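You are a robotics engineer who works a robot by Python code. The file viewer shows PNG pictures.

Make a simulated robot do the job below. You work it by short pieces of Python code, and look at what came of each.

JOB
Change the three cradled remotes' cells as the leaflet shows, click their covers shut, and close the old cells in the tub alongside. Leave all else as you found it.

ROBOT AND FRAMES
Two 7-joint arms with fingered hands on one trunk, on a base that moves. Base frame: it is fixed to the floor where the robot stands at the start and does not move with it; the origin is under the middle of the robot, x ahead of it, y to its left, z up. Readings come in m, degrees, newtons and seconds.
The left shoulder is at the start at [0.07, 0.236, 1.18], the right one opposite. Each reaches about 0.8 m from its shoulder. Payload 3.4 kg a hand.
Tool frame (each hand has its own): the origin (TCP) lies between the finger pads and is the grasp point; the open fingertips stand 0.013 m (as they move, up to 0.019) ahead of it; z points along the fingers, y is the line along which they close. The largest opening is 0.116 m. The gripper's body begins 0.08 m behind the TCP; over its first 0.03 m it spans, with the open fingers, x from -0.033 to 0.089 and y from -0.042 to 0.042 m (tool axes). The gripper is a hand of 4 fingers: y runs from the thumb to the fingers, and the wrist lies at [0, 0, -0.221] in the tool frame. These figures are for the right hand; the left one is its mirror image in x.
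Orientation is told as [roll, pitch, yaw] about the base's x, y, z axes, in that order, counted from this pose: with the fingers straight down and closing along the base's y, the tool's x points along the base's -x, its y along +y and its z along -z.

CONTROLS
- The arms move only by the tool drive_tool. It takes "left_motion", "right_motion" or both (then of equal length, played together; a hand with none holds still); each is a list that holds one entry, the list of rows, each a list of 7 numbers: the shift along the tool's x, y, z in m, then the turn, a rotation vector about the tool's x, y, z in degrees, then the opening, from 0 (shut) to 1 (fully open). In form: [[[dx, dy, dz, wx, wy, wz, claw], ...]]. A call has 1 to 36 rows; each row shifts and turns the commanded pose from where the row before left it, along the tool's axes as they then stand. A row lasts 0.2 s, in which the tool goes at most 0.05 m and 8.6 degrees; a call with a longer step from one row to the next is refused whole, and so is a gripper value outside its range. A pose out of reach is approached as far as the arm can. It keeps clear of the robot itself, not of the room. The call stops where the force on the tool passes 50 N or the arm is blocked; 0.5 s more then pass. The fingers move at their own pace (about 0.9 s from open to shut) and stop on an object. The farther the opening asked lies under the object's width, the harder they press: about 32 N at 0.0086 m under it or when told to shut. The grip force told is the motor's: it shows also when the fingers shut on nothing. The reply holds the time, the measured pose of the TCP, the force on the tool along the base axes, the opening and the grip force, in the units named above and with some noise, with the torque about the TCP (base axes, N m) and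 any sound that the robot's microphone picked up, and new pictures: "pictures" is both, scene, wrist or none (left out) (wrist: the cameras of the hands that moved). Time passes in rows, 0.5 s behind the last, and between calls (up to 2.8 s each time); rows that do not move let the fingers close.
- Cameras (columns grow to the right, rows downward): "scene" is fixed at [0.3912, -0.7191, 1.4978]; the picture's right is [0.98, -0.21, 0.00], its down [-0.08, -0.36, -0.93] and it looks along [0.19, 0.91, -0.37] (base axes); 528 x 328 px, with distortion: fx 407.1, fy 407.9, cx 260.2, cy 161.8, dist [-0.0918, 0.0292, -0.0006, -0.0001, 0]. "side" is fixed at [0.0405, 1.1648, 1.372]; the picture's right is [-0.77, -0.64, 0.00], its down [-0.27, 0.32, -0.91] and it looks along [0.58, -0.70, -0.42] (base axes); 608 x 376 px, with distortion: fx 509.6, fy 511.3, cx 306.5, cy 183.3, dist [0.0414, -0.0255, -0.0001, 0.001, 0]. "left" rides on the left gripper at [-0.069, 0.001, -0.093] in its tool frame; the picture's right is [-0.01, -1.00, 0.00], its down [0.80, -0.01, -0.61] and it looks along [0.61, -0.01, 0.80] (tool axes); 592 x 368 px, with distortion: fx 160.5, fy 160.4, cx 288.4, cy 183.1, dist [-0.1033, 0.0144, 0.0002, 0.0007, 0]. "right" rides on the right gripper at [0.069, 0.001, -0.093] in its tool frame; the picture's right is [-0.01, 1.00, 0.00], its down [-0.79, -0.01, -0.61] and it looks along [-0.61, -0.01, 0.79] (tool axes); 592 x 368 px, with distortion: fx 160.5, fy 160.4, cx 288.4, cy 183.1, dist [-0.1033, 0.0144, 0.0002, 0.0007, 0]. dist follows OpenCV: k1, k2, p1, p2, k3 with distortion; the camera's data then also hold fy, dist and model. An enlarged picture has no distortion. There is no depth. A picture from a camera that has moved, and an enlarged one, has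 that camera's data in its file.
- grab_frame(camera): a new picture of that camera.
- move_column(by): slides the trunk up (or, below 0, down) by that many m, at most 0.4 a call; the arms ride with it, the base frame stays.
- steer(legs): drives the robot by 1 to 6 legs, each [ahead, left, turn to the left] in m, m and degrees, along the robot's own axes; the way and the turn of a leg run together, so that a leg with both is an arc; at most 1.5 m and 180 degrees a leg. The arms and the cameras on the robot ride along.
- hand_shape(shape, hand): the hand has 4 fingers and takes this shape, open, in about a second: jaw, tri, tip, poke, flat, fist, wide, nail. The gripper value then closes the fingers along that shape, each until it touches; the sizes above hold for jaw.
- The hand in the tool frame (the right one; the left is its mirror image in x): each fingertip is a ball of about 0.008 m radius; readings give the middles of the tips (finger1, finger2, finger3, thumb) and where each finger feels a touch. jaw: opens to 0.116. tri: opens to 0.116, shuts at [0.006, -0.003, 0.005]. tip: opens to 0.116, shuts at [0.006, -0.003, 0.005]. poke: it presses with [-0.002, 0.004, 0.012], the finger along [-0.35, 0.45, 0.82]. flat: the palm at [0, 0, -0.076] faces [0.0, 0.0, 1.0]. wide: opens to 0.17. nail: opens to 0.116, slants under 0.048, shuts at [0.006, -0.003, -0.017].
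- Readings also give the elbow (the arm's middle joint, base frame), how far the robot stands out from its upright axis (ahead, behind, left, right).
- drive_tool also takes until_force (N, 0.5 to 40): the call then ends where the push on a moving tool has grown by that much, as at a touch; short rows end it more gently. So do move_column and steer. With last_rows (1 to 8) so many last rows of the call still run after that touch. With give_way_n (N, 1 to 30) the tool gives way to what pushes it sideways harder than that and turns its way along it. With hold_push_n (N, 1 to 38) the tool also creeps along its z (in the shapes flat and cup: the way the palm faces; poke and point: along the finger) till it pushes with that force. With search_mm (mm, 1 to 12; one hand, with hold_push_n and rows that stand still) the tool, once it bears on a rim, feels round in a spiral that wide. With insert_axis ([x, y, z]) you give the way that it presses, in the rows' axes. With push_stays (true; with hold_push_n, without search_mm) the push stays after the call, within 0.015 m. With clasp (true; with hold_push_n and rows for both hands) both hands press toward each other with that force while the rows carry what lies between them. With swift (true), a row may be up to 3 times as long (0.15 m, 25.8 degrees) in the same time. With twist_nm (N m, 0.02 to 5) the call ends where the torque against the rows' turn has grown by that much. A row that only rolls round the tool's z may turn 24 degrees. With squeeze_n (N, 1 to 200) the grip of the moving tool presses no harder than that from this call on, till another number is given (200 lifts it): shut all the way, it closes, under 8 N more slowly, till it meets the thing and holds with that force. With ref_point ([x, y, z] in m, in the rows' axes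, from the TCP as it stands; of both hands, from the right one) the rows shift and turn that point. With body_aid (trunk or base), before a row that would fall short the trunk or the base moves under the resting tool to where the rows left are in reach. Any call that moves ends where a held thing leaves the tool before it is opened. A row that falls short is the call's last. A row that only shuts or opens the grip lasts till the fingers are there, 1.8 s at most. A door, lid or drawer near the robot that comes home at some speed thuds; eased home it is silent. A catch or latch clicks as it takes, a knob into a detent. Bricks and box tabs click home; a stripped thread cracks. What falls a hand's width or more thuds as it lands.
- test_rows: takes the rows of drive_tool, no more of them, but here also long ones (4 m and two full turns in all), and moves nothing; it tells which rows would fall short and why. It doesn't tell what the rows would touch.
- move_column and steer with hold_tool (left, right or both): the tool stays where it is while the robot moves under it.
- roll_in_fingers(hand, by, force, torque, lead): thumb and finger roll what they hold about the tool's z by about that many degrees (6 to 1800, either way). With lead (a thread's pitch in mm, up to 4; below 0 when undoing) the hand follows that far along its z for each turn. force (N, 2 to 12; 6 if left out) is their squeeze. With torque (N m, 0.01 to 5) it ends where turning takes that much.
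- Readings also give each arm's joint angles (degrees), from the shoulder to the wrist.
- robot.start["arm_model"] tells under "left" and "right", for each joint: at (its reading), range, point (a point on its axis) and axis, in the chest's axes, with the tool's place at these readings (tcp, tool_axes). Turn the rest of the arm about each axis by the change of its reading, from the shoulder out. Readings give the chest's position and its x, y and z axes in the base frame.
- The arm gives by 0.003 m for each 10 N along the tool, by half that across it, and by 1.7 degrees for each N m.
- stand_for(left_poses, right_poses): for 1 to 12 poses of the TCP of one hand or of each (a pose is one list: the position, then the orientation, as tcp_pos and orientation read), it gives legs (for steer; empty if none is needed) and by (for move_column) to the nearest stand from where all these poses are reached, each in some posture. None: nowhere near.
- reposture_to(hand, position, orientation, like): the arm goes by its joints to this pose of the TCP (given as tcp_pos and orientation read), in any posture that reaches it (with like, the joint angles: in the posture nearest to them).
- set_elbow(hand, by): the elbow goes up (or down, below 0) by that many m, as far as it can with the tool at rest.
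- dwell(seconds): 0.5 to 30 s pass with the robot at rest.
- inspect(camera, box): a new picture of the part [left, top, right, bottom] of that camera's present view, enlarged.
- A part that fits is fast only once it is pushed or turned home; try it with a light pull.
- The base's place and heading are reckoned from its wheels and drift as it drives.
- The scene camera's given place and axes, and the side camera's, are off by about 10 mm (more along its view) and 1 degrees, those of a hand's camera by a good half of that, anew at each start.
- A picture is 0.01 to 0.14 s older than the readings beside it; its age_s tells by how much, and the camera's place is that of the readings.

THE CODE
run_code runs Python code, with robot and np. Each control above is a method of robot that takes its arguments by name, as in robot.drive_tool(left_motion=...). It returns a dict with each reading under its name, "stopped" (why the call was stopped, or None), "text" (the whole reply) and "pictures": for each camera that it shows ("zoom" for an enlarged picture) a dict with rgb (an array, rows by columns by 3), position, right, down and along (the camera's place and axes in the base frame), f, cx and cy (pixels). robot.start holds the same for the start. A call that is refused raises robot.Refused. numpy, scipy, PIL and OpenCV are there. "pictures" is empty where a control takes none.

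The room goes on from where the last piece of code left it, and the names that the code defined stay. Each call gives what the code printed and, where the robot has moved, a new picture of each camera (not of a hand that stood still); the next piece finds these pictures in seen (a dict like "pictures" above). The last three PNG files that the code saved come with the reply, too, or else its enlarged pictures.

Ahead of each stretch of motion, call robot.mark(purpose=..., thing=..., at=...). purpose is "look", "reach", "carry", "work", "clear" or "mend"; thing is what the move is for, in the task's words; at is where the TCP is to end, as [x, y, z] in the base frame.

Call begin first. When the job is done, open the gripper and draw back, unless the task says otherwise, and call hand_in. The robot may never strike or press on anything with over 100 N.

Request:
begin()

```text
The code runs in /workdir/runs/start0.
time: 0.0
left_tcp_pos: [0.2152, 0.6715, 1.0753]
left_orientation: [0.0, 0.0, 0.0]
left_force: [0.0, 0.6, 0.0]
left_torque: [0.03, 0.0, -0.01]
left_grip_width: 0.1163
left_grasp_force: 0.1
left_shape: jaw
left_fingertips: [[-0.0191, 0.0652, 0.0058], [0.0186, 0.0661, 0.0049], [0.0186, -0.0663, 0.0055], [-0.019, -0.0654, 0.0045]]
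left_joint angles: [47.4, 125.0, -55.4, 82.7, -67.1, 90.6, -124.9]
left_elbow: [-0.0178, 0.4757, 1.2867]
right_tcp_pos: [0.3425, 0.0664, 1.0944]
right_orientation: [0.0, 0.1, 0.0]
right_force: [0.3, -0.2, -0.2]
right_torque: [0.01, 0.0, -0.01]
right_grip_width: 0.1158
right_grasp_force: 0.1
right_shape: jaw
right_fingertips: [[0.019, 0.0659, 0.005], [-0.019, 0.0657, 0.0051], [-0.0196, -0.0662, 0.0051], [0.019, -0.0657, 0.0051]]
right_joint angles: [88.8, 0.2, -64.7, 96.7, 91.8, -115.2, 6.7]
right_elbow: [0.3442, -0.2125, 1.1884]
trunk travel left (down, up): [-0.687, 0.253]
robot x, y, heading: [-0.0005, 0.0007, 0.1]
stands out: [0.409, 0.263, 0.748, 0.296]
chest position: [0.0016, 0.0032, 1.1794]
chest axes: [[1.0, 0.0, -0.0016], [0.0, 1.0, -0.0023], [0.0016, 0.0023, 1.0]]
at 0 s; pictures: scene, right, left, side
```

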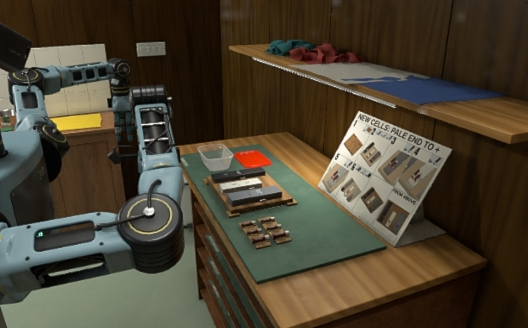

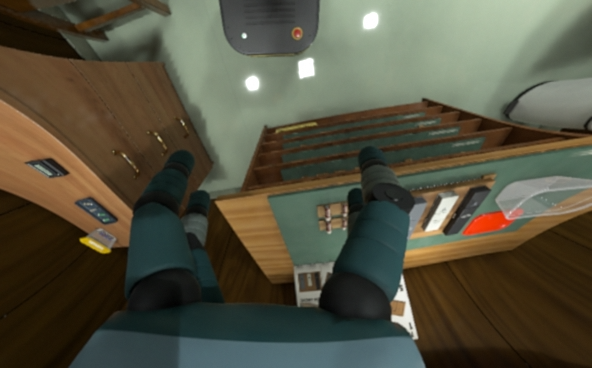

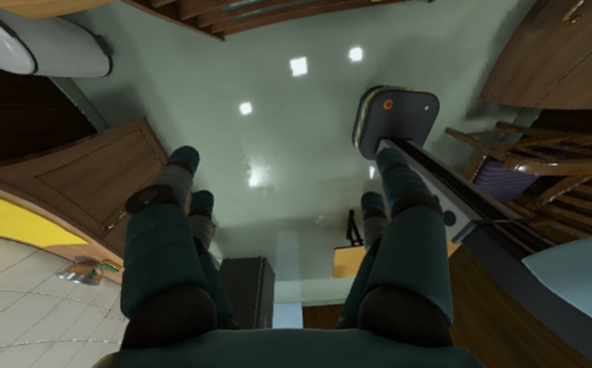

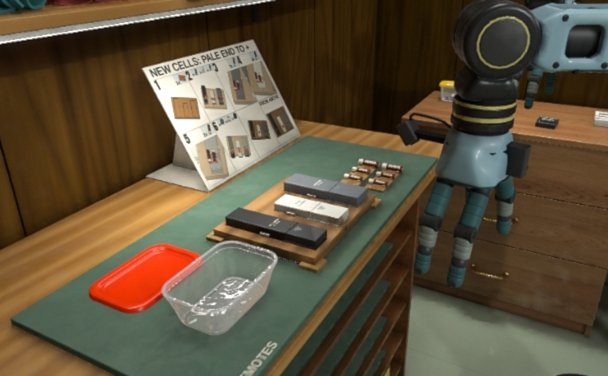

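```python
from PIL import Image
import cv2
def save(p,name):
    Image.fromarray(p['rgb']).save(name)
r=robot.inspect(camera='scene',box=[315,105,455,250]); 
print(r['text'])
p=r['pictures']['zoom']; print(p['rgb'].shape, {k:v for k,v in p.items() if k!='rgb'})
save(p,'a.png')
r=robot.inspect(camera='side',box=[135,35,305,195]); save(r['pictures']['zoom'],'b.png')
r=robot.inspect(camera='side',box=[195,140,415,280]); save(r['pictures']['zoom'],'c.png')
print(robot.start.keys())
```

```text
2.22 times; it has an f, cx and cy of its own
(328, 528, 3) {'position': array([ 0.3912, -0.7191,  1.4978]), 'right': array([ 0.9786, -0.2058,  0.    ]), 'down': array([-0.0765, -0.3639, -0.9283]), 'along': array([ 0.1911,  0.9084, -0.3719]), 'f': 901.9, 'cx': -18.1, 'cy': 128.2, 'age_s': 0.043}
dict_keys(['stopped', 'text', 'time', 'left_tcp_pos', 'left_orientation', 'left_force', 'left_torque', 'left_grip_width', 'left_grasp_force', 'left_shape', 'left_fingertips', 'left_joint angles', 'left_elbow', 'right_tcp_pos', 'right_orientation', 'right_force', 'right_torque', 'right_grip_width', 'right_grasp_force', 'right_shape', 'right_fingertips', 'right_joint angles', 'right_elbow', 'trunk travel left (down, up)', 'robot x, y, heading', 'stands out', 'chest position', 'chest axes', 'pictures', 'arm_model'])
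at 0 s; pictures: a.png, b.png, c.png
```

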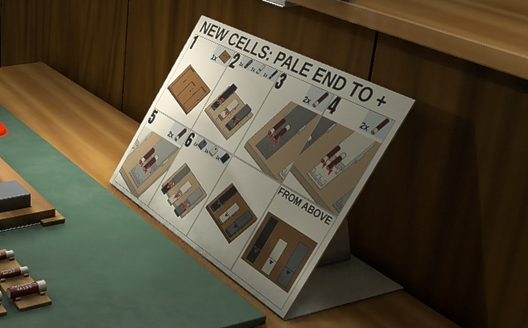

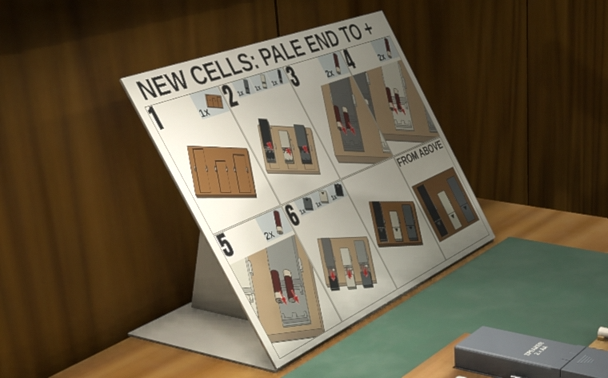

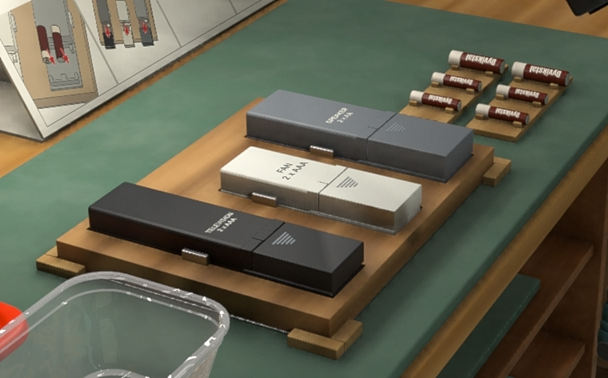

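```python
def zoom(cam,box,name=None,up=1):
    r=robot.inspect(camera=cam,box=box); p=r['pictures']['zoom']
    if name:
        im=Image.fromarray(p['rgb'])
        if up!=1: im=im.resize((int(im.width*up),int(im.height*up)),Image.LANCZOS)
        im.save(name)
    return p
zoom('side',[150,65,250,127],'a.png',2)
zoom('side',[205,50,305,112],'b.png',2)
zoom('side',[175,120,275,190],'c.png',2)
```

```text
at 0 s; pictures: a.png, b.png, c.png
```

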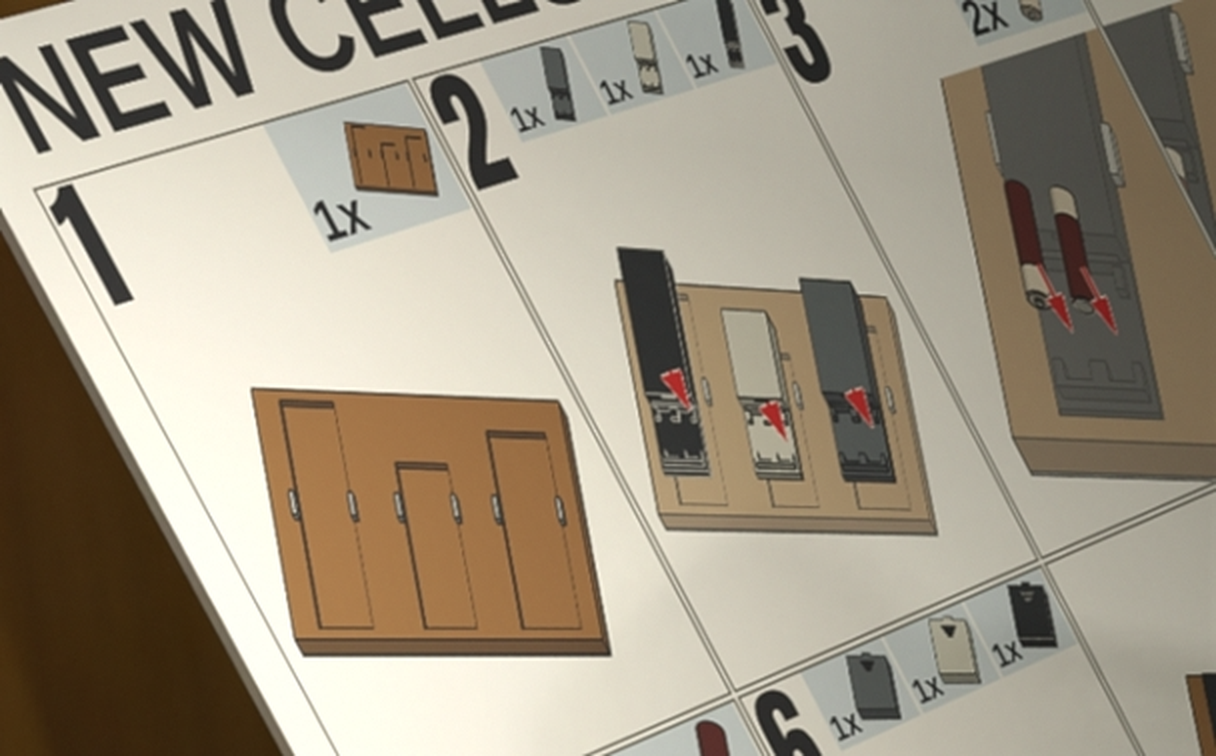

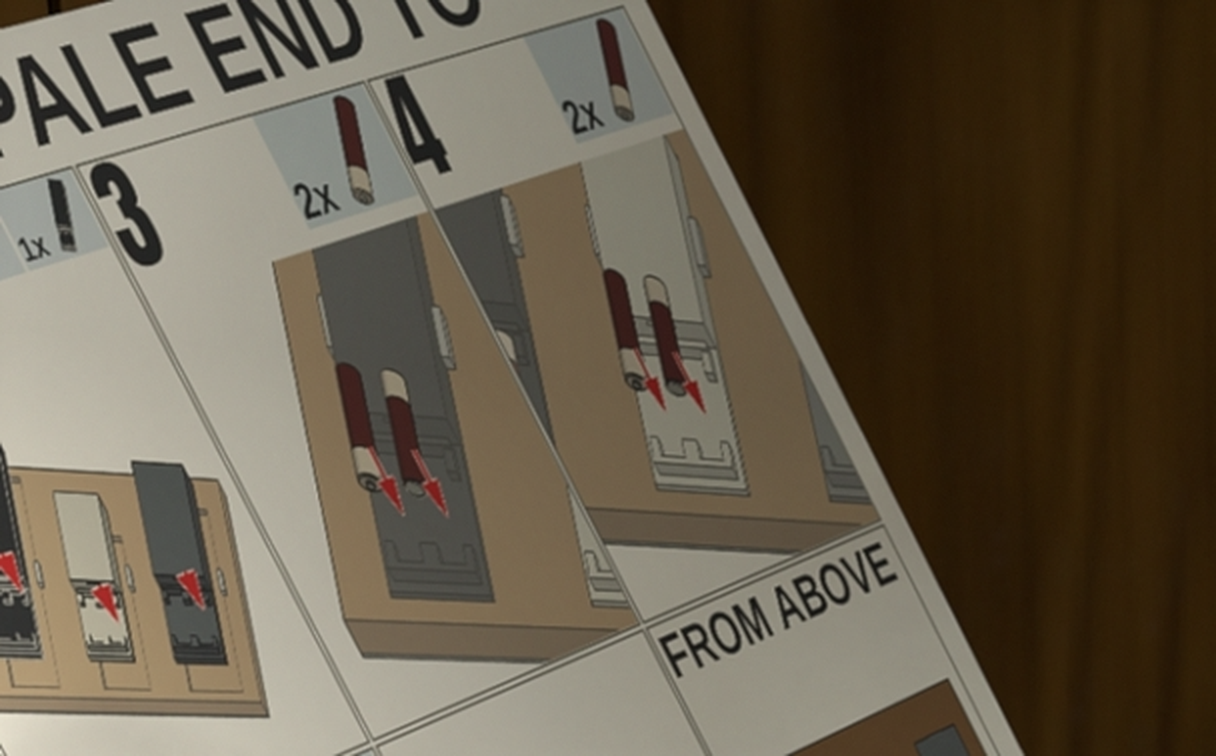

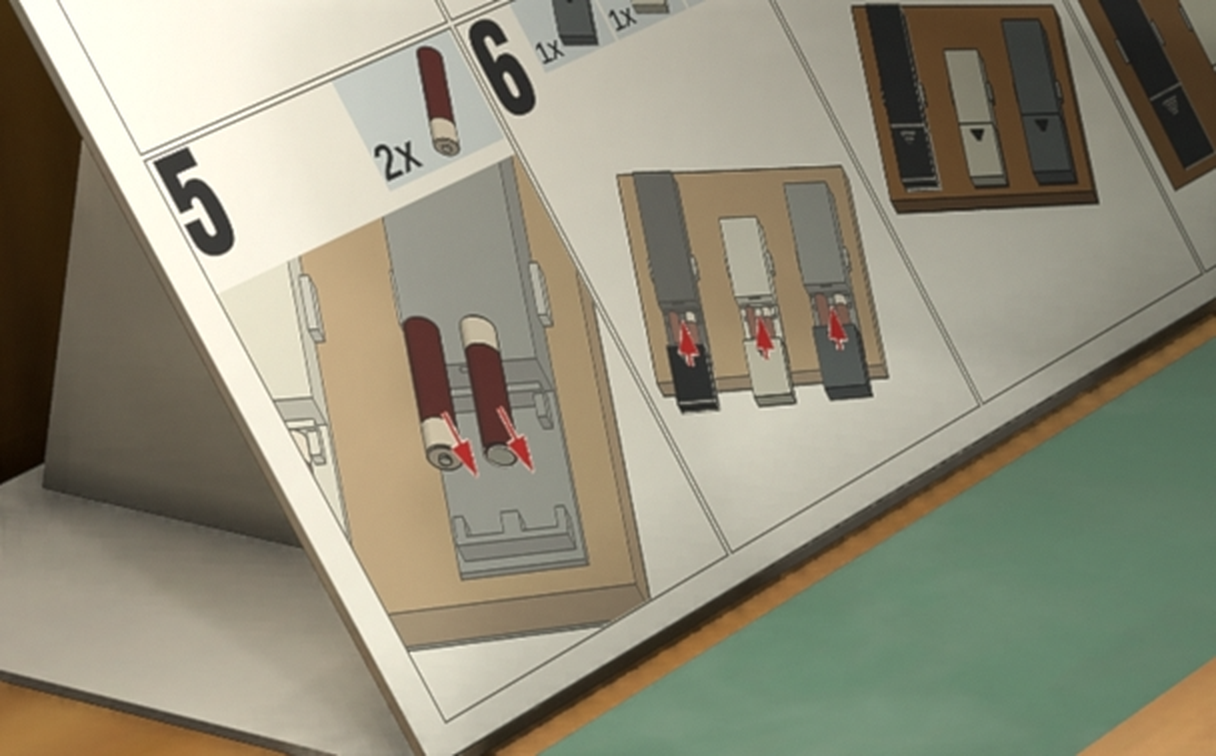

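```python
zoom('side',[215,195,335,270],'a.png',2)
zoom('side',[270,160,390,235],'b.png',2)
zoom('side',[325,145,415,200],'c.png',2)
```

```text
at 0 s; pictures: a.png, b.png, c.png
```

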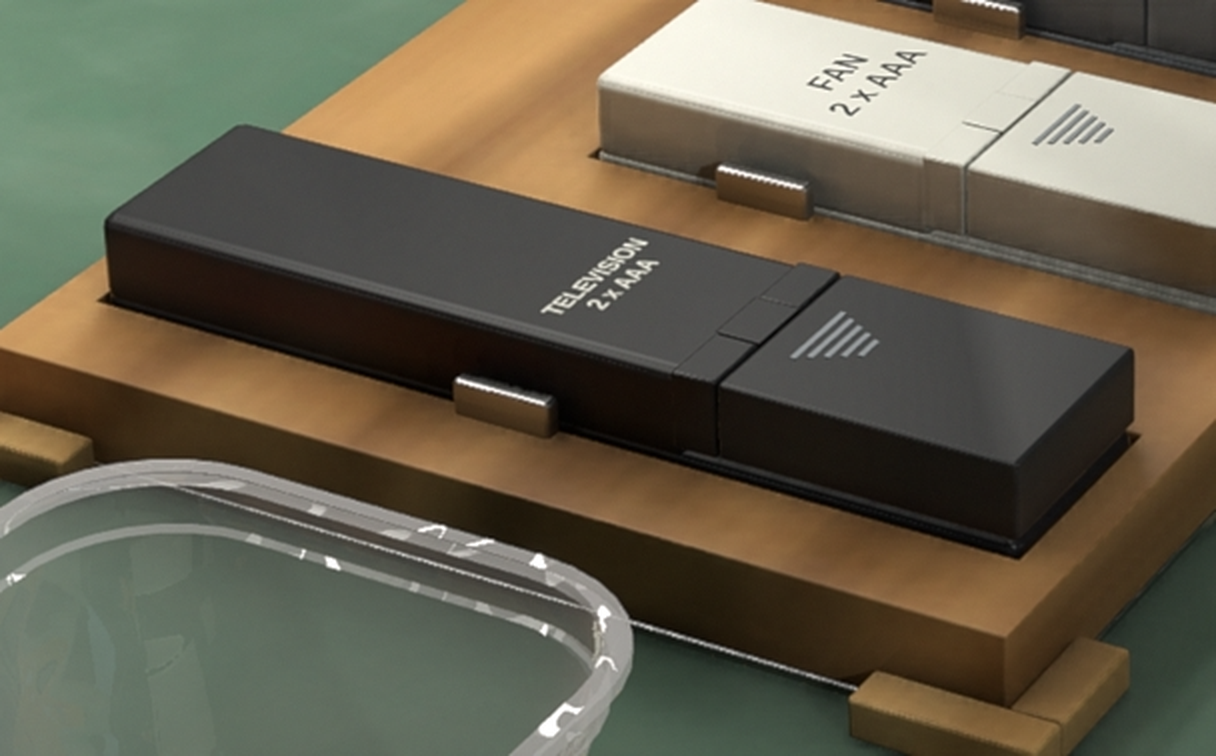

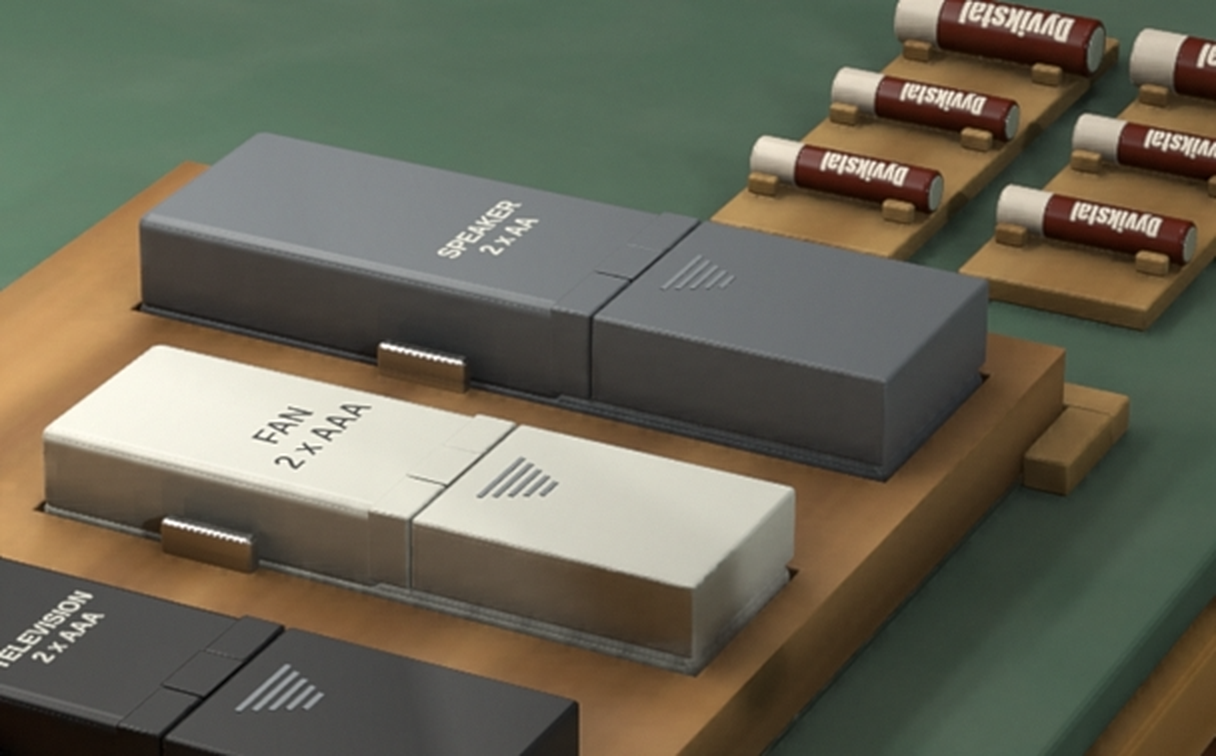

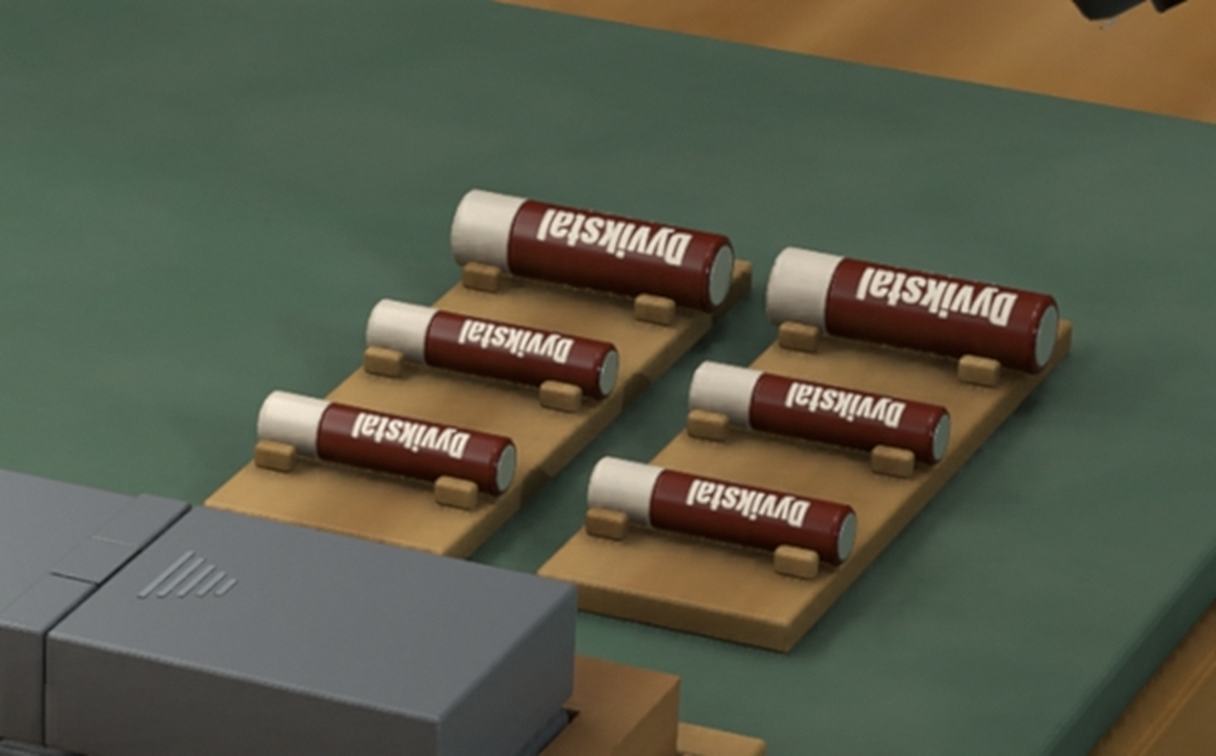

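```python
zoom('scene',[195,160,305,228],'a.png',2)
zoom('scene',[225,205,305,255],'b.png',2)
zoom('scene',[185,130,285,192],'c.png',2)
```

```text
at 0 s; pictures: a.png, b.png, c.png
```

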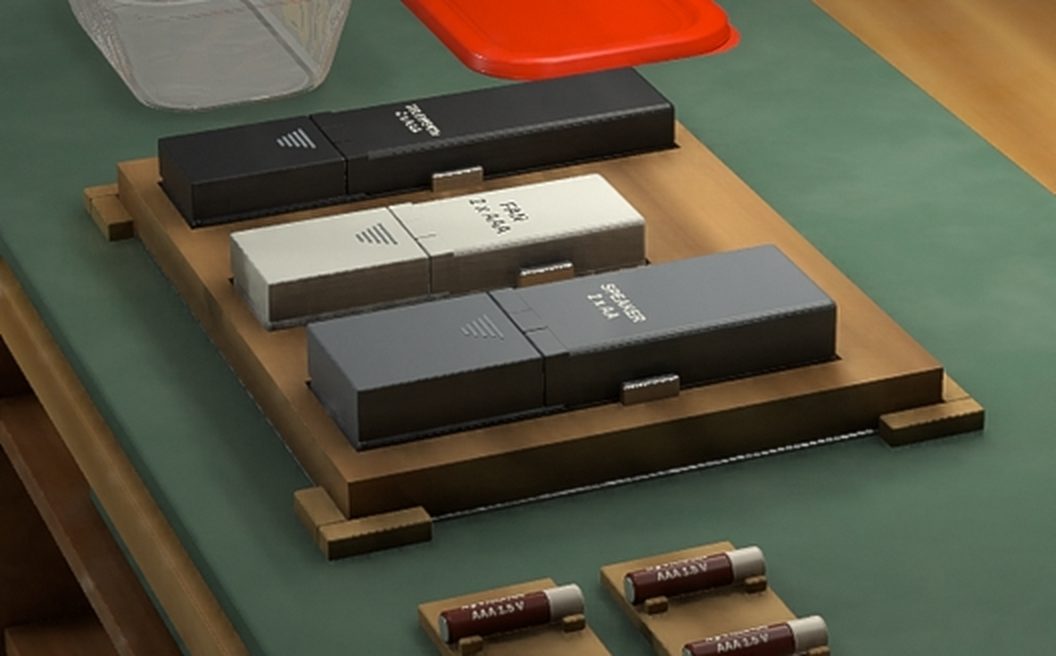

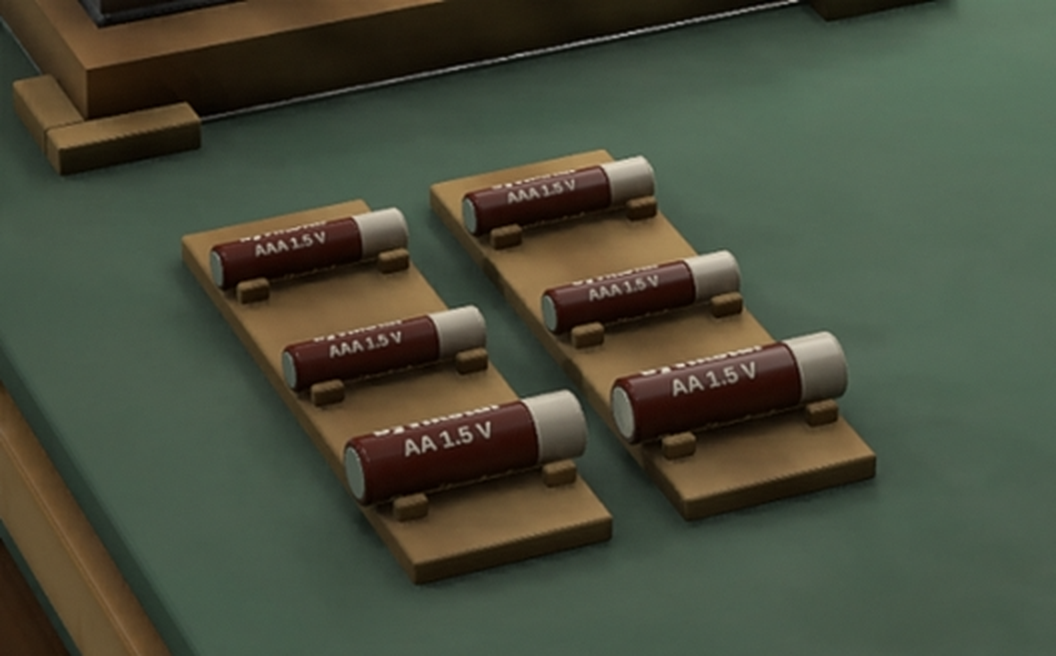

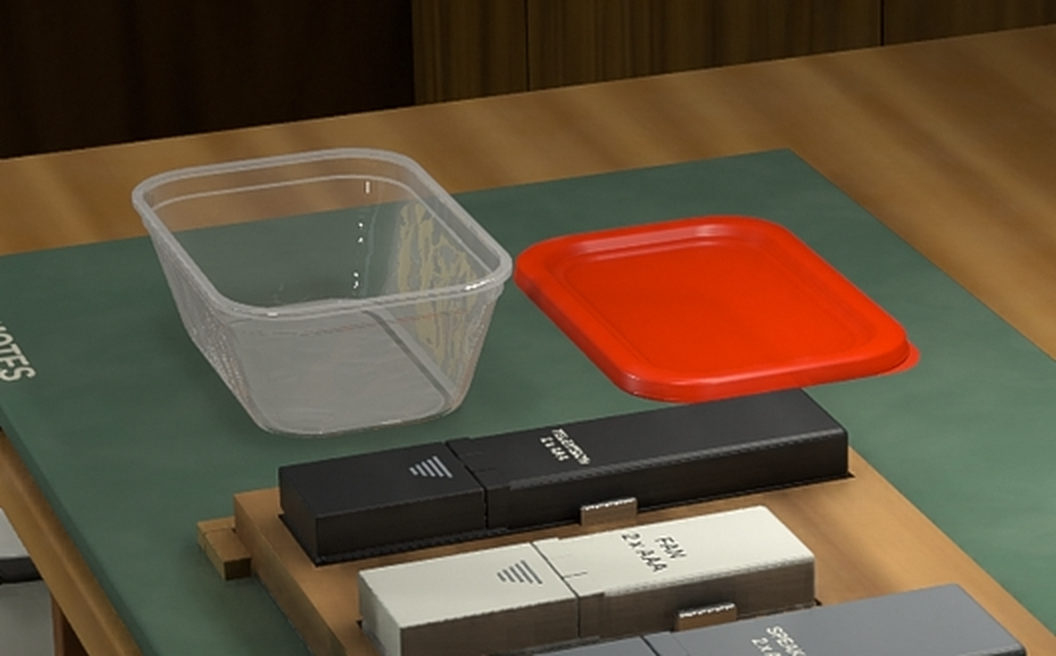

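```python
def ray(p,u,v,up=1):
    u=(u+0.5)/up-0.5; v=(v+0.5)/up-0.5
    d=np.array(p['along'])+np.array(p['right'])*(u-p['cx'])/p['f']+np.array(p['down'])*(v-p['cy'])/p['f']
    return np.array(p['position'],float), d/np.linalg.norm(d)
def tri(rays):
    A=np.zeros((3,3));b=np.zeros(3)
    for o,d in rays:
        M=np.eye(3)-np.outer(d,d);A+=M;b+=M@o
    x=np.linalg.solve(A,b)
    return x,[np.linalg.norm(np.cross(x-o,d)) for o,d in rays]
def onz(r,z):
    o,d=r; return o+d*(z-o[2])/d[2]
S1=zoom('side',[215,195,335,270]);S2=zoom('side',[270,160,390,235]);S3=zoom('side',[325,145,415,200])
C1=zoom('scene',[195,160,305,228]);C2=zoom('scene',[225,205,305,255]);C3=zoom('scene',[185,130,285,192])
np.set_printoptions(precision=4,suppress=True,linewidth=160)
pairs={'tv_nl':((S1,1017,465),(C1,159,139)),'tv_nr':((S1,1133,349),(C1,191,184)),'tv_fl':((S1,106,215),(C1,637,68)),'tv_fr':((S1,243,125),(C1,674,103)),
'fan_nl':((S2,694,588),(C1,230,234)),'fan_nr':((S2,794,487),(C1,268,284)),'fan_fl':((S2,43,430),(C1,598,174)),'fan_fr':((S2,160,346),(C1,645,220)),
'sp_nl':((S2,885,381),(C1,307,324)),'sp_nr':((S2,987,279),(C1,357,391)),'sp_fl':((S2,140,217),(C1,775,244)),'sp_fr':((S2,262,133),(C1,836,304)),
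'cr_nl':((S1,1005,638),(C1,118,164)),'cr_nr':((S2,1064,348),(C1,350,484)),
'aa_n_minus':((S3,1046,333),(C2,355,474)),'aa_f_minus':((S3,721,275),(C2,623,412)),
'a1n':((S3,847,537),(C2,217,269)),'a1f':((S3,505,467),(C2,470,216)),'a2n':((S3,940,438),(C2,290,371)),'a2f':((S3,608,372),(C2,549,313)),
}
for k,(a,b) in pairs.items():
    print(k,*tri([ray(a[0],a[1],a[2],2),ray(b[0],b[1],b[2],2)]))
print(robot.start['arm_model']['right'])
```

```text
tv_nl [0.4946 0.5975 0.9277] [np.float64(0.0022425518960869873), np.float64(0.002242551896086712)]
tv_nr [0.5024 0.5558 0.9277] [np.float64(0.0028304800818182165), np.float64(0.0028304800818181037)]
tv_fl [0.6799 0.6321 0.925 ] [np.float64(0.000662074659678328), np.float64(0.0006620746596780857)]
tv_fr [0.6857 0.5931 0.9259] [np.float64(0.00045927420689612845), np.float64(0.00045927420689639896)]
fan_nl [0.5112 0.5108 0.9277] [np.float64(0.002809266559554085), np.float64(0.0028092665595540233)]
fan_nr [0.5196 0.4684 0.9279] [np.float64(0.003147706505822035), np.float64(0.003147706505821868)]
fan_fl [0.6462 0.5374 0.9259] [np.float64(0.0018468872687629285), np.float64(0.0018468872687630372)]
fan_fr [0.6543 0.4956 0.9256] [np.float64(0.0015844040523548082), np.float64(0.001584404052354802)]
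sp_nl [0.5276 0.4278 0.9316] [np.float64(0.0031502092362414515), np.float64(0.0031502092362413214)]
sp_nr [0.5373 0.3778 0.9316] [np.float64(0.0036785974987272336), np.float64(0.0036785974987273424)]
sp_fl [0.6924 0.4594 0.9293] [np.float64(0.001706697135356446), np.float64(0.0017066971353562315)]
sp_fr [0.7014 0.4107 0.929 ] [np.float64(0.0019536708074433494), np.float64(0.0019536708074432093)]
cr_nl [0.4805 0.6176 0.9102] [np.float64(0.0022477042491107664), np.float64(0.002247704249110728)]
cr_nr [0.5316 0.3564 0.9102] [np.float64(0.0037012947054437862), np.float64(0.003701294705443685)]
aa_n_minus [0.5633 0.1911 0.9024] [np.float64(0.004576162253407236), np.float64(0.004576162253407205)]
aa_f_minus [0.6217 0.2034 0.9016] [np.float64(0.0038389810986134503), np.float64(0.003838981098613513)]
a1n [0.5487 0.2794 0.9004] [np.float64(0.003831978154295358), np.float64(0.003831978154295574)]
a1f [0.6074 0.2912 0.8998] [np.float64(0.0034856697706009227), np.float64(0.003485669770600814)]
a2n [0.5574 0.2358 0.9001] [np.float64(0.004160313780194202), np.float64(0.004160313780194104)]
a2f [0.6158 0.2477 0.8998] [np.float64(0.003710085458792065), np.float64(0.00371008545879217)]
{'at': [88.84, 0.16, -64.69, 96.72, 91.85, -115.21, 6.7], 'range': [[-66.0, 170.0], [-23.0, 147.0], [-147.0, 147.0], [2.0, 144.0], [-164.0, 164.0], [-115.0, 115.0], [-172.0, 172.0]], 'point': [[0.0682, -0.1719, -0.0002], [0.0682, -0.2388, -0.0003], [0.1502, -0.239, -0.0019], [0.3419, -0.2136, 0.0069], [0.3601, -0.1235, 0.0494], [0.3381, 0.0616, 0.1379], [0.3382, 0.0618, 0.0829]], 'axis': [[0.0, -1.0, -0.0023], [-0.0187, 0.0023, -0.9998], [0.9998, -0.0028, -0.0187], [0.0157, -0.4296, 0.9029], [-0.1066, 0.8971, 0.4287], [0.9932, 0.1167, 0.0026], [0.0022, 0.0034, -1.0]], 'slides': [False, False, False, False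, False, False, False], 'tcp': [0.3386, 0.0624, -0.0835], 'tool_axes': [[-1.0, 0.0, -0.0022], [0.0, 1.0, 0.0034], [0.0022, 0.0034, -1.0]]}
at 0 s; pictures: 017_zoom.png, 018_zoom.png, 019_zoom.png
```

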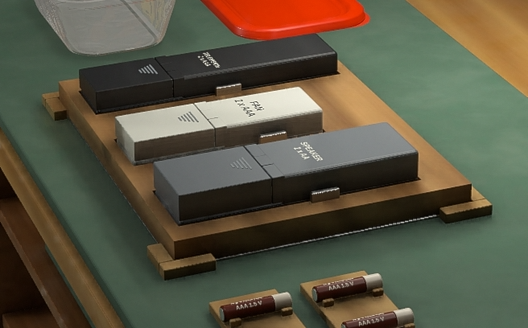

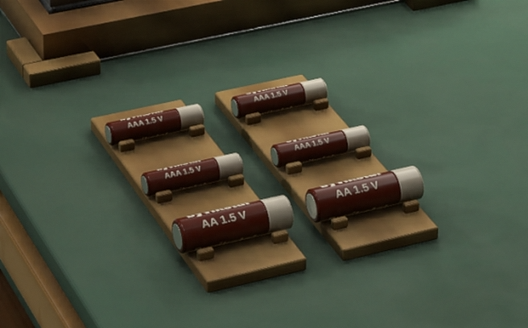

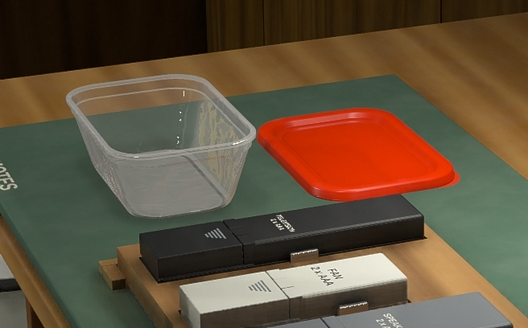

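```python
S4=zoom('side',[75,215,295,351],'a.png',2)
C4=zoom('scene',[170,30,528,328],'b.png',2)
r=robot.inspect(camera='right',box=[300,130,592,310]); R0=r['pictures']['zoom']; Image.fromarray(R0['rgb']).resize((1184,736),Image.LANCZOS).save('c.png')
print(robot.start['arm_model']['left'])
```

```text
{'at': [47.38, 124.98, -55.39, 82.72, -67.08, 90.55, -124.88], 'range': [[-66.0, 170.0], [-23.0, 147.0], [-147.0, 147.0], [2.0, 144.0], [-164.0, 164.0], [-115.0, 115.0], [-172.0, 172.0]], 'point': [[0.0682, 0.1665, 0.0006], [0.0682, 0.2334, 0.0007], [0.0335, 0.3006, 0.0327], [-0.0221, 0.4708, 0.1062], [0.0423, 0.5479, 0.1187], [0.2116, 0.6659, 0.1214], [0.2117, 0.6661, 0.0664]], 'axis': [[0.0, -1.0, -0.0023], [0.676, -0.0017, 0.7369], [0.4224, -0.8185, -0.3894], [-0.2135, 0.3277, -0.9204], [-0.8203, -0.5718, -0.0133], [-0.5719, 0.8203, 0.0016], [-0.0021, -0.0034, 1.0]], 'slides': [False, False, False, False, False, False, False], 'tcp': [0.2121, 0.6667, -0.1], 'tool_axes': [[-1.0, 0.0, -0.0021], [0.0, 1.0, 0.0034], [0.0021, 0.0034, -1.0]]}
at 0 s; pictures: a.png, b.png, c.png
```

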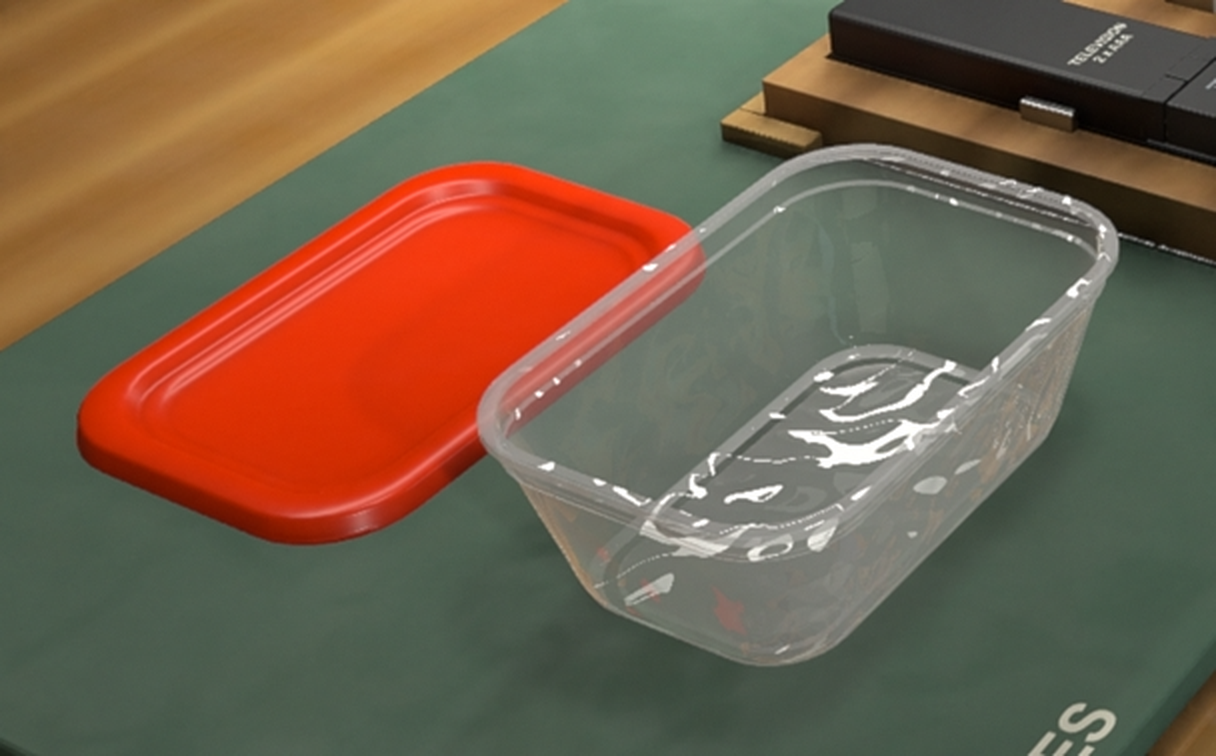

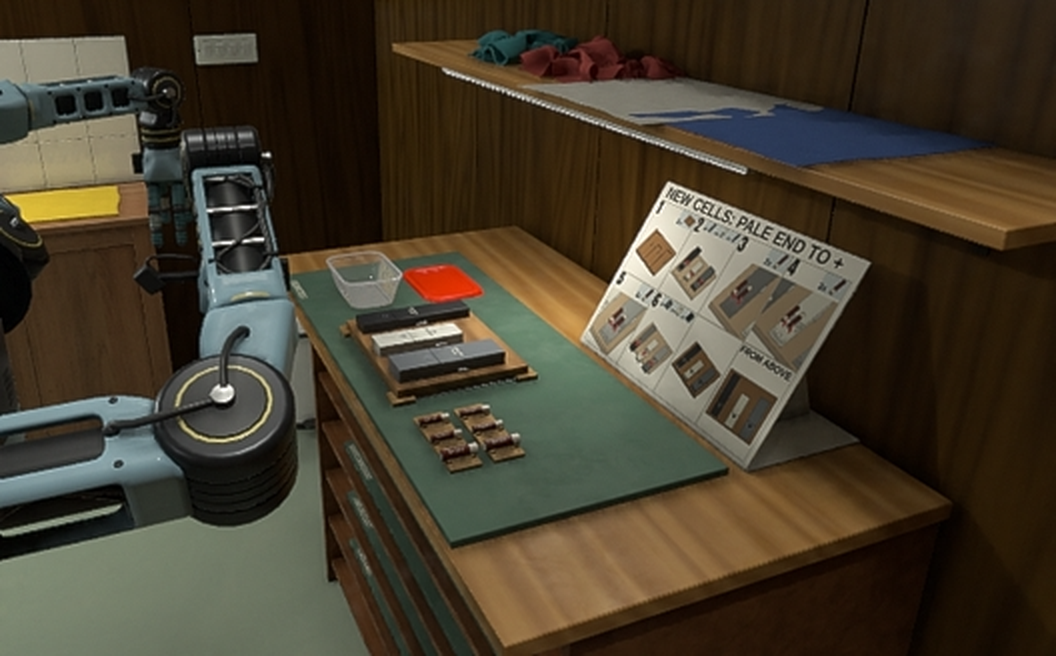

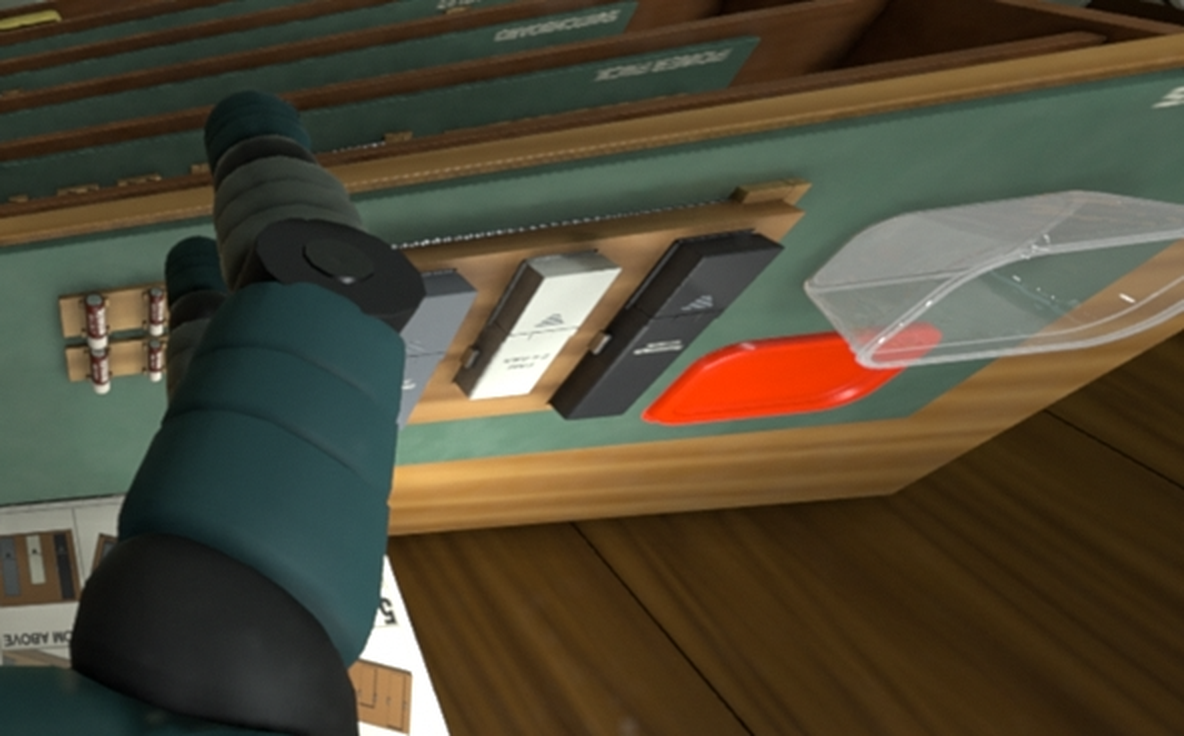

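```python
from scipy.spatial.transform import Rotation as Rot
from scipy.optimize import least_squares
th=np.radians(11.1); O0=np.array([0.5154,0.4896,0.0])  # fan near end middle
def Rz(a): 
    a=np.radians(a); return np.array([[np.cos(a),-np.sin(a),0],[np.sin(a),np.cos(a),0],[0,0,1]])
def toW0(p): return Rz(11.1).T@(np.array(p)-O0)
for k,(a,b) in pairs.items():
    print(k,toW0(tri([ray(a[0],a[1],a[2],2),ray(b[0],b[1],b[2],2)])[0]))
for n,(u,v),z in [('bench front right',(505,645),0.88),('mat fr',(451,541),0.888),('mat br',(728,469),0.888),('mat bl',(457,253),0.888),('bench br',(950,503),0.88),('bench bl',(517,226),0.88),('leaflet bl',(582,343),0.885),('leaflet br',(745,470),0.885)]:
    print(n,toW0(onz(ray(C4,u,v,2),z)))
for n,(u,v),z in [('lid1',(80,440),0.89),('lid2',(310,545),0.89),('lid3',(480,165),0.897),('lid4',(700,250),0.897),('tubb1',(600,610),0.89),('tubb2',(780,665),0.89),('tubb3',(1055,420),0.89),('tubb4',(880,345),0.89)]:
    print(n,toW0(onz(ray(S4,u,v,2),z)))
for a,b in [((S4,481,420),(C3,365,148)),((S4,1117,240),(C3,255,316)),((S4,860,145),(C3,510,270)),((S4,780,560),(C3,135,190))]:
    x,e=tri([ray(a[0],a[1],a[2],2),ray(b[0],b[1],b[2],2)]);print('tubrim',toW0(x),e)
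# shelf: front corners assuming z
for z in (1.25,1.3,1.35): print(z,toW0(onz(ray(C4,393,45,2),z)),toW0(onz(ray(C4,1005,232,2),z)))
```

```text
tv_nl [0.0003 0.1099 0.9277]
tv_nr [-0.      0.0675  0.9277]
tv_fl [0.1888 0.1081 0.925 ]
tv_fr [0.187  0.0688 0.9259]
fan_nl [-0.      0.0216  0.9277]
fan_nr [ 0.     -0.0216  0.9279]
fan_fl [0.1375 0.0217 0.9259]
fan_fr [ 0.1375 -0.0209  0.9256]
sp_nl [ 0.0001 -0.063   0.9316]
sp_nr [-0.     -0.1139  0.9316]
sp_fl [ 0.1679 -0.0637  0.9293]
sp_fr [ 0.1674 -0.1132  0.929 ]
cr_nl [-0.0096  0.1324  0.9102]
cr_nr [-0.0098 -0.1338  0.9102]
aa_n_minus [-0.0105 -0.3021  0.9024]
aa_f_minus [ 0.0492 -0.3013  0.9016]
a1n [-0.0078 -0.2127  0.9004]
a1f [ 0.0521 -0.2124  0.8998]
a2n [-0.0076 -0.2572  0.9001]
a2f [ 0.052  -0.2567  0.8998]
bench front right [-0.0678 -0.5974  0.88  ]
mat fr [-0.0603 -0.4447  0.888 ]
mat br [ 0.3137 -0.4508  0.888 ]
mat bl [0.3171 0.4344 0.888 ]
bench br [ 0.5195 -0.6029  0.88  ]
bench bl [0.5322 0.5776 0.88  ]
leaflet bl [ 0.337  -0.0539  0.885 ]
leaflet br [ 0.3353 -0.4574  0.885 ]
lid1 [0.2615 0.3554 0.89  ]
lid2 [0.1724 0.3571 0.89  ]
lid3 [0.2575 0.2026 0.897 ]
lid4 [0.1653 0.207  0.897 ]
tubb1 [0.089 0.34  0.89 ]
tubb2 [0.0365 0.3341 0.89  ]
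tubb3 [0.0312 0.2181 0.89  ]
tubb4 [0.095  0.2127 0.89  ]
tubrim [0.1073 0.3516 0.9479] [np.float64(0.001999064313531639), np.float64(0.0019990643135313732)]
tubrim [0.0184 0.2029 0.9442] [np.float64(0.00045246475648025406), np.float64(0.00045246475648039)]
tubrim [0.11   0.1984 0.9473] [np.float64(0.0021336921188751705), np.float64(0.0021336921188752434)]
tubrim [0.0157 0.3528 0.9427] [np.float64(0.0016086176232792708), np.float64(0.001608617623279508)]
1.25 [0.4144 1.1092 1.25  ] [ 0.4122 -0.6587  1.25  ]
1.3 [0.2592 0.6509 1.3   ] [ 0.2575 -0.7603  1.3   ]
1.35 [0.1041 0.1926 1.35  ] [ 0.1027 -0.8619  1.35  ]
at 0 s; pictures: none, as the robot has not moved
```

```python
AM=robot.start['arm_model']
R_DOWN=np.diag([-1.,1,-1])
def ori2R(o): return Rot.from_euler('xyz',o,degrees=True).as_matrix()@R_DOWN
def R2ori(R): return Rot.from_matrix(R@R_DOWN).as_euler('xyz',degrees=True)
def fk(hand,q,full=False):
    m=AM[hand]; R=np.eye(3); t=np.zeros(3); pts=[]
    for i in range(7):
        a=np.array(m['axis'][i]);a/=np.linalg.norm(a); p=np.array(m['point'][i])
        pts.append(R@p+t)
        Ri=Rot.from_rotvec(a*np.radians(q[i]-m['at'][i])).as_matrix()
        t=R@(p-Ri@p)+t; R=R@Ri
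    P=R@np.array(m['tcp'])+t; Rt=R@np.array(m['tool_axes']).T
    return (P,Rt,pts) if full else (P,Rt)
def ik(hand,P,Rt,q0,w=0.002):
    lo,hi=np.array(AM[hand]['range']).T
    def f(q):
        p,R=fk(hand,q)
        return np.r_[(p-P)*100,Rot.from_matrix(R@Rt.T).as_rotvec()*20,w*((q-(lo+hi)/2)/((hi-lo)/2))**3*30]
    s=least_squares(f,np.clip(q0,lo+1,hi-1),bounds=(lo,hi)); p,R,pts=fk(hand,s.x,True)
    return s.x,np.linalg.norm(p-P),pts[3]
def trial(sx,sy,zc):
    print('stand',sx,sy,zc)
    for hand,name,p,yaw in [('right','tv',(0.035,0.088,0.92),0),('right','tvback',(-0.05,0.088,0.99),0),('right','tv180',(0.035,0.088,0.92),180),('right','spback',(-0.05,-0.088,0.99),0),('right','cell',(0.075,-0.3,0.9),0),('right','cell180',(0.02,-0.21,0.9),180),('right','park',(0.16,-0.37,0.9),0),
        ('left','sp',(0.035,-0.1,0.92),0),('left','sp180',(0.035,-0.1,0.92),180),('left','tub',(0.06,0.277,0.98),0),('left','lid',(0.213,0.28,0.9),90)]:
        P=np.array(p)-[sx,sy,zc]; q0=np.array([60,30,-60,80,90,-90,-60+yaw] if hand=='right' else [60,30,-60,80,-90,90,-60+yaw],float)
        if hand=='right' and yaw==180:q0[6]=-120
        if hand=='right' and yaw==0:q0[6]=60
        q,e,el=ik(hand,P,ori2R([0,0,yaw]),q0)
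        print(' ',hand,name,np.round(q),round(e,4),np.round(el+[sx,sy,zc],2))
trial(-0.41,0.0,1.18)
print(onz(ray(C4,100,215,2),0.9),onz(ray(C4,140,190,2),0.9))
# base outline from the right camera
r=robot.inspect(camera='right',box=[180,0,380,124]); RB=r['pictures']['zoom']
```

```text
stand -0.41 0.0 1.18
  right tv [ 88.  -3. -96.  72.  90. -85. -15.] 0.0 [-0.07 -0.2   1.17]
  right tvback [103.   1. -96.  93. 102. -84.   1.] 0.0 [-0.07 -0.21  1.24]
  right tv180 [  99.   -0. -107.   89.   90.  -72. -172.] 0.0217 [-0.07 -0.21  1.22]
  right spback [105.  38. -99. 122. 100. -84.  -7.] 0.0 [-0.12 -0.38  1.24]
  right cell [ 81.  60. -89.  97.  85. -84. -52.] 0.0 [-0.18 -0.46  1.16]
  right cell180 [ 128.   34. -147.  128.   77.  -50. -172.] 0.0311 [-0.14 -0.38  1.3 ]
  right park [ 82.  48. -87.  63.  86. -85. -75.] 0.0 [-0.14 -0.42  1.15]
  left sp [ 91.  -5. -99.  70. -86.  82. -15.] 0.0 [-0.07  0.18  1.18]
  left sp180 [  93.   -5. -102.   70.  -83.   80.  165.] 0.0 [-0.07  0.18  1.19]
  left tub [ 99.  61. -98. 103. -85.  89. -48.] 0.0 [-0.19  0.46  1.2 ]
  left lid [ 85.  27. -94.  42. -88.  83.  15.] 0.0 [-0.09  0.33  1.16]
[-0.0447  1.3874  0.9   ] [0.019  1.6055 0.9   ]
at 0 s; pictures: 023_zoom.png
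```

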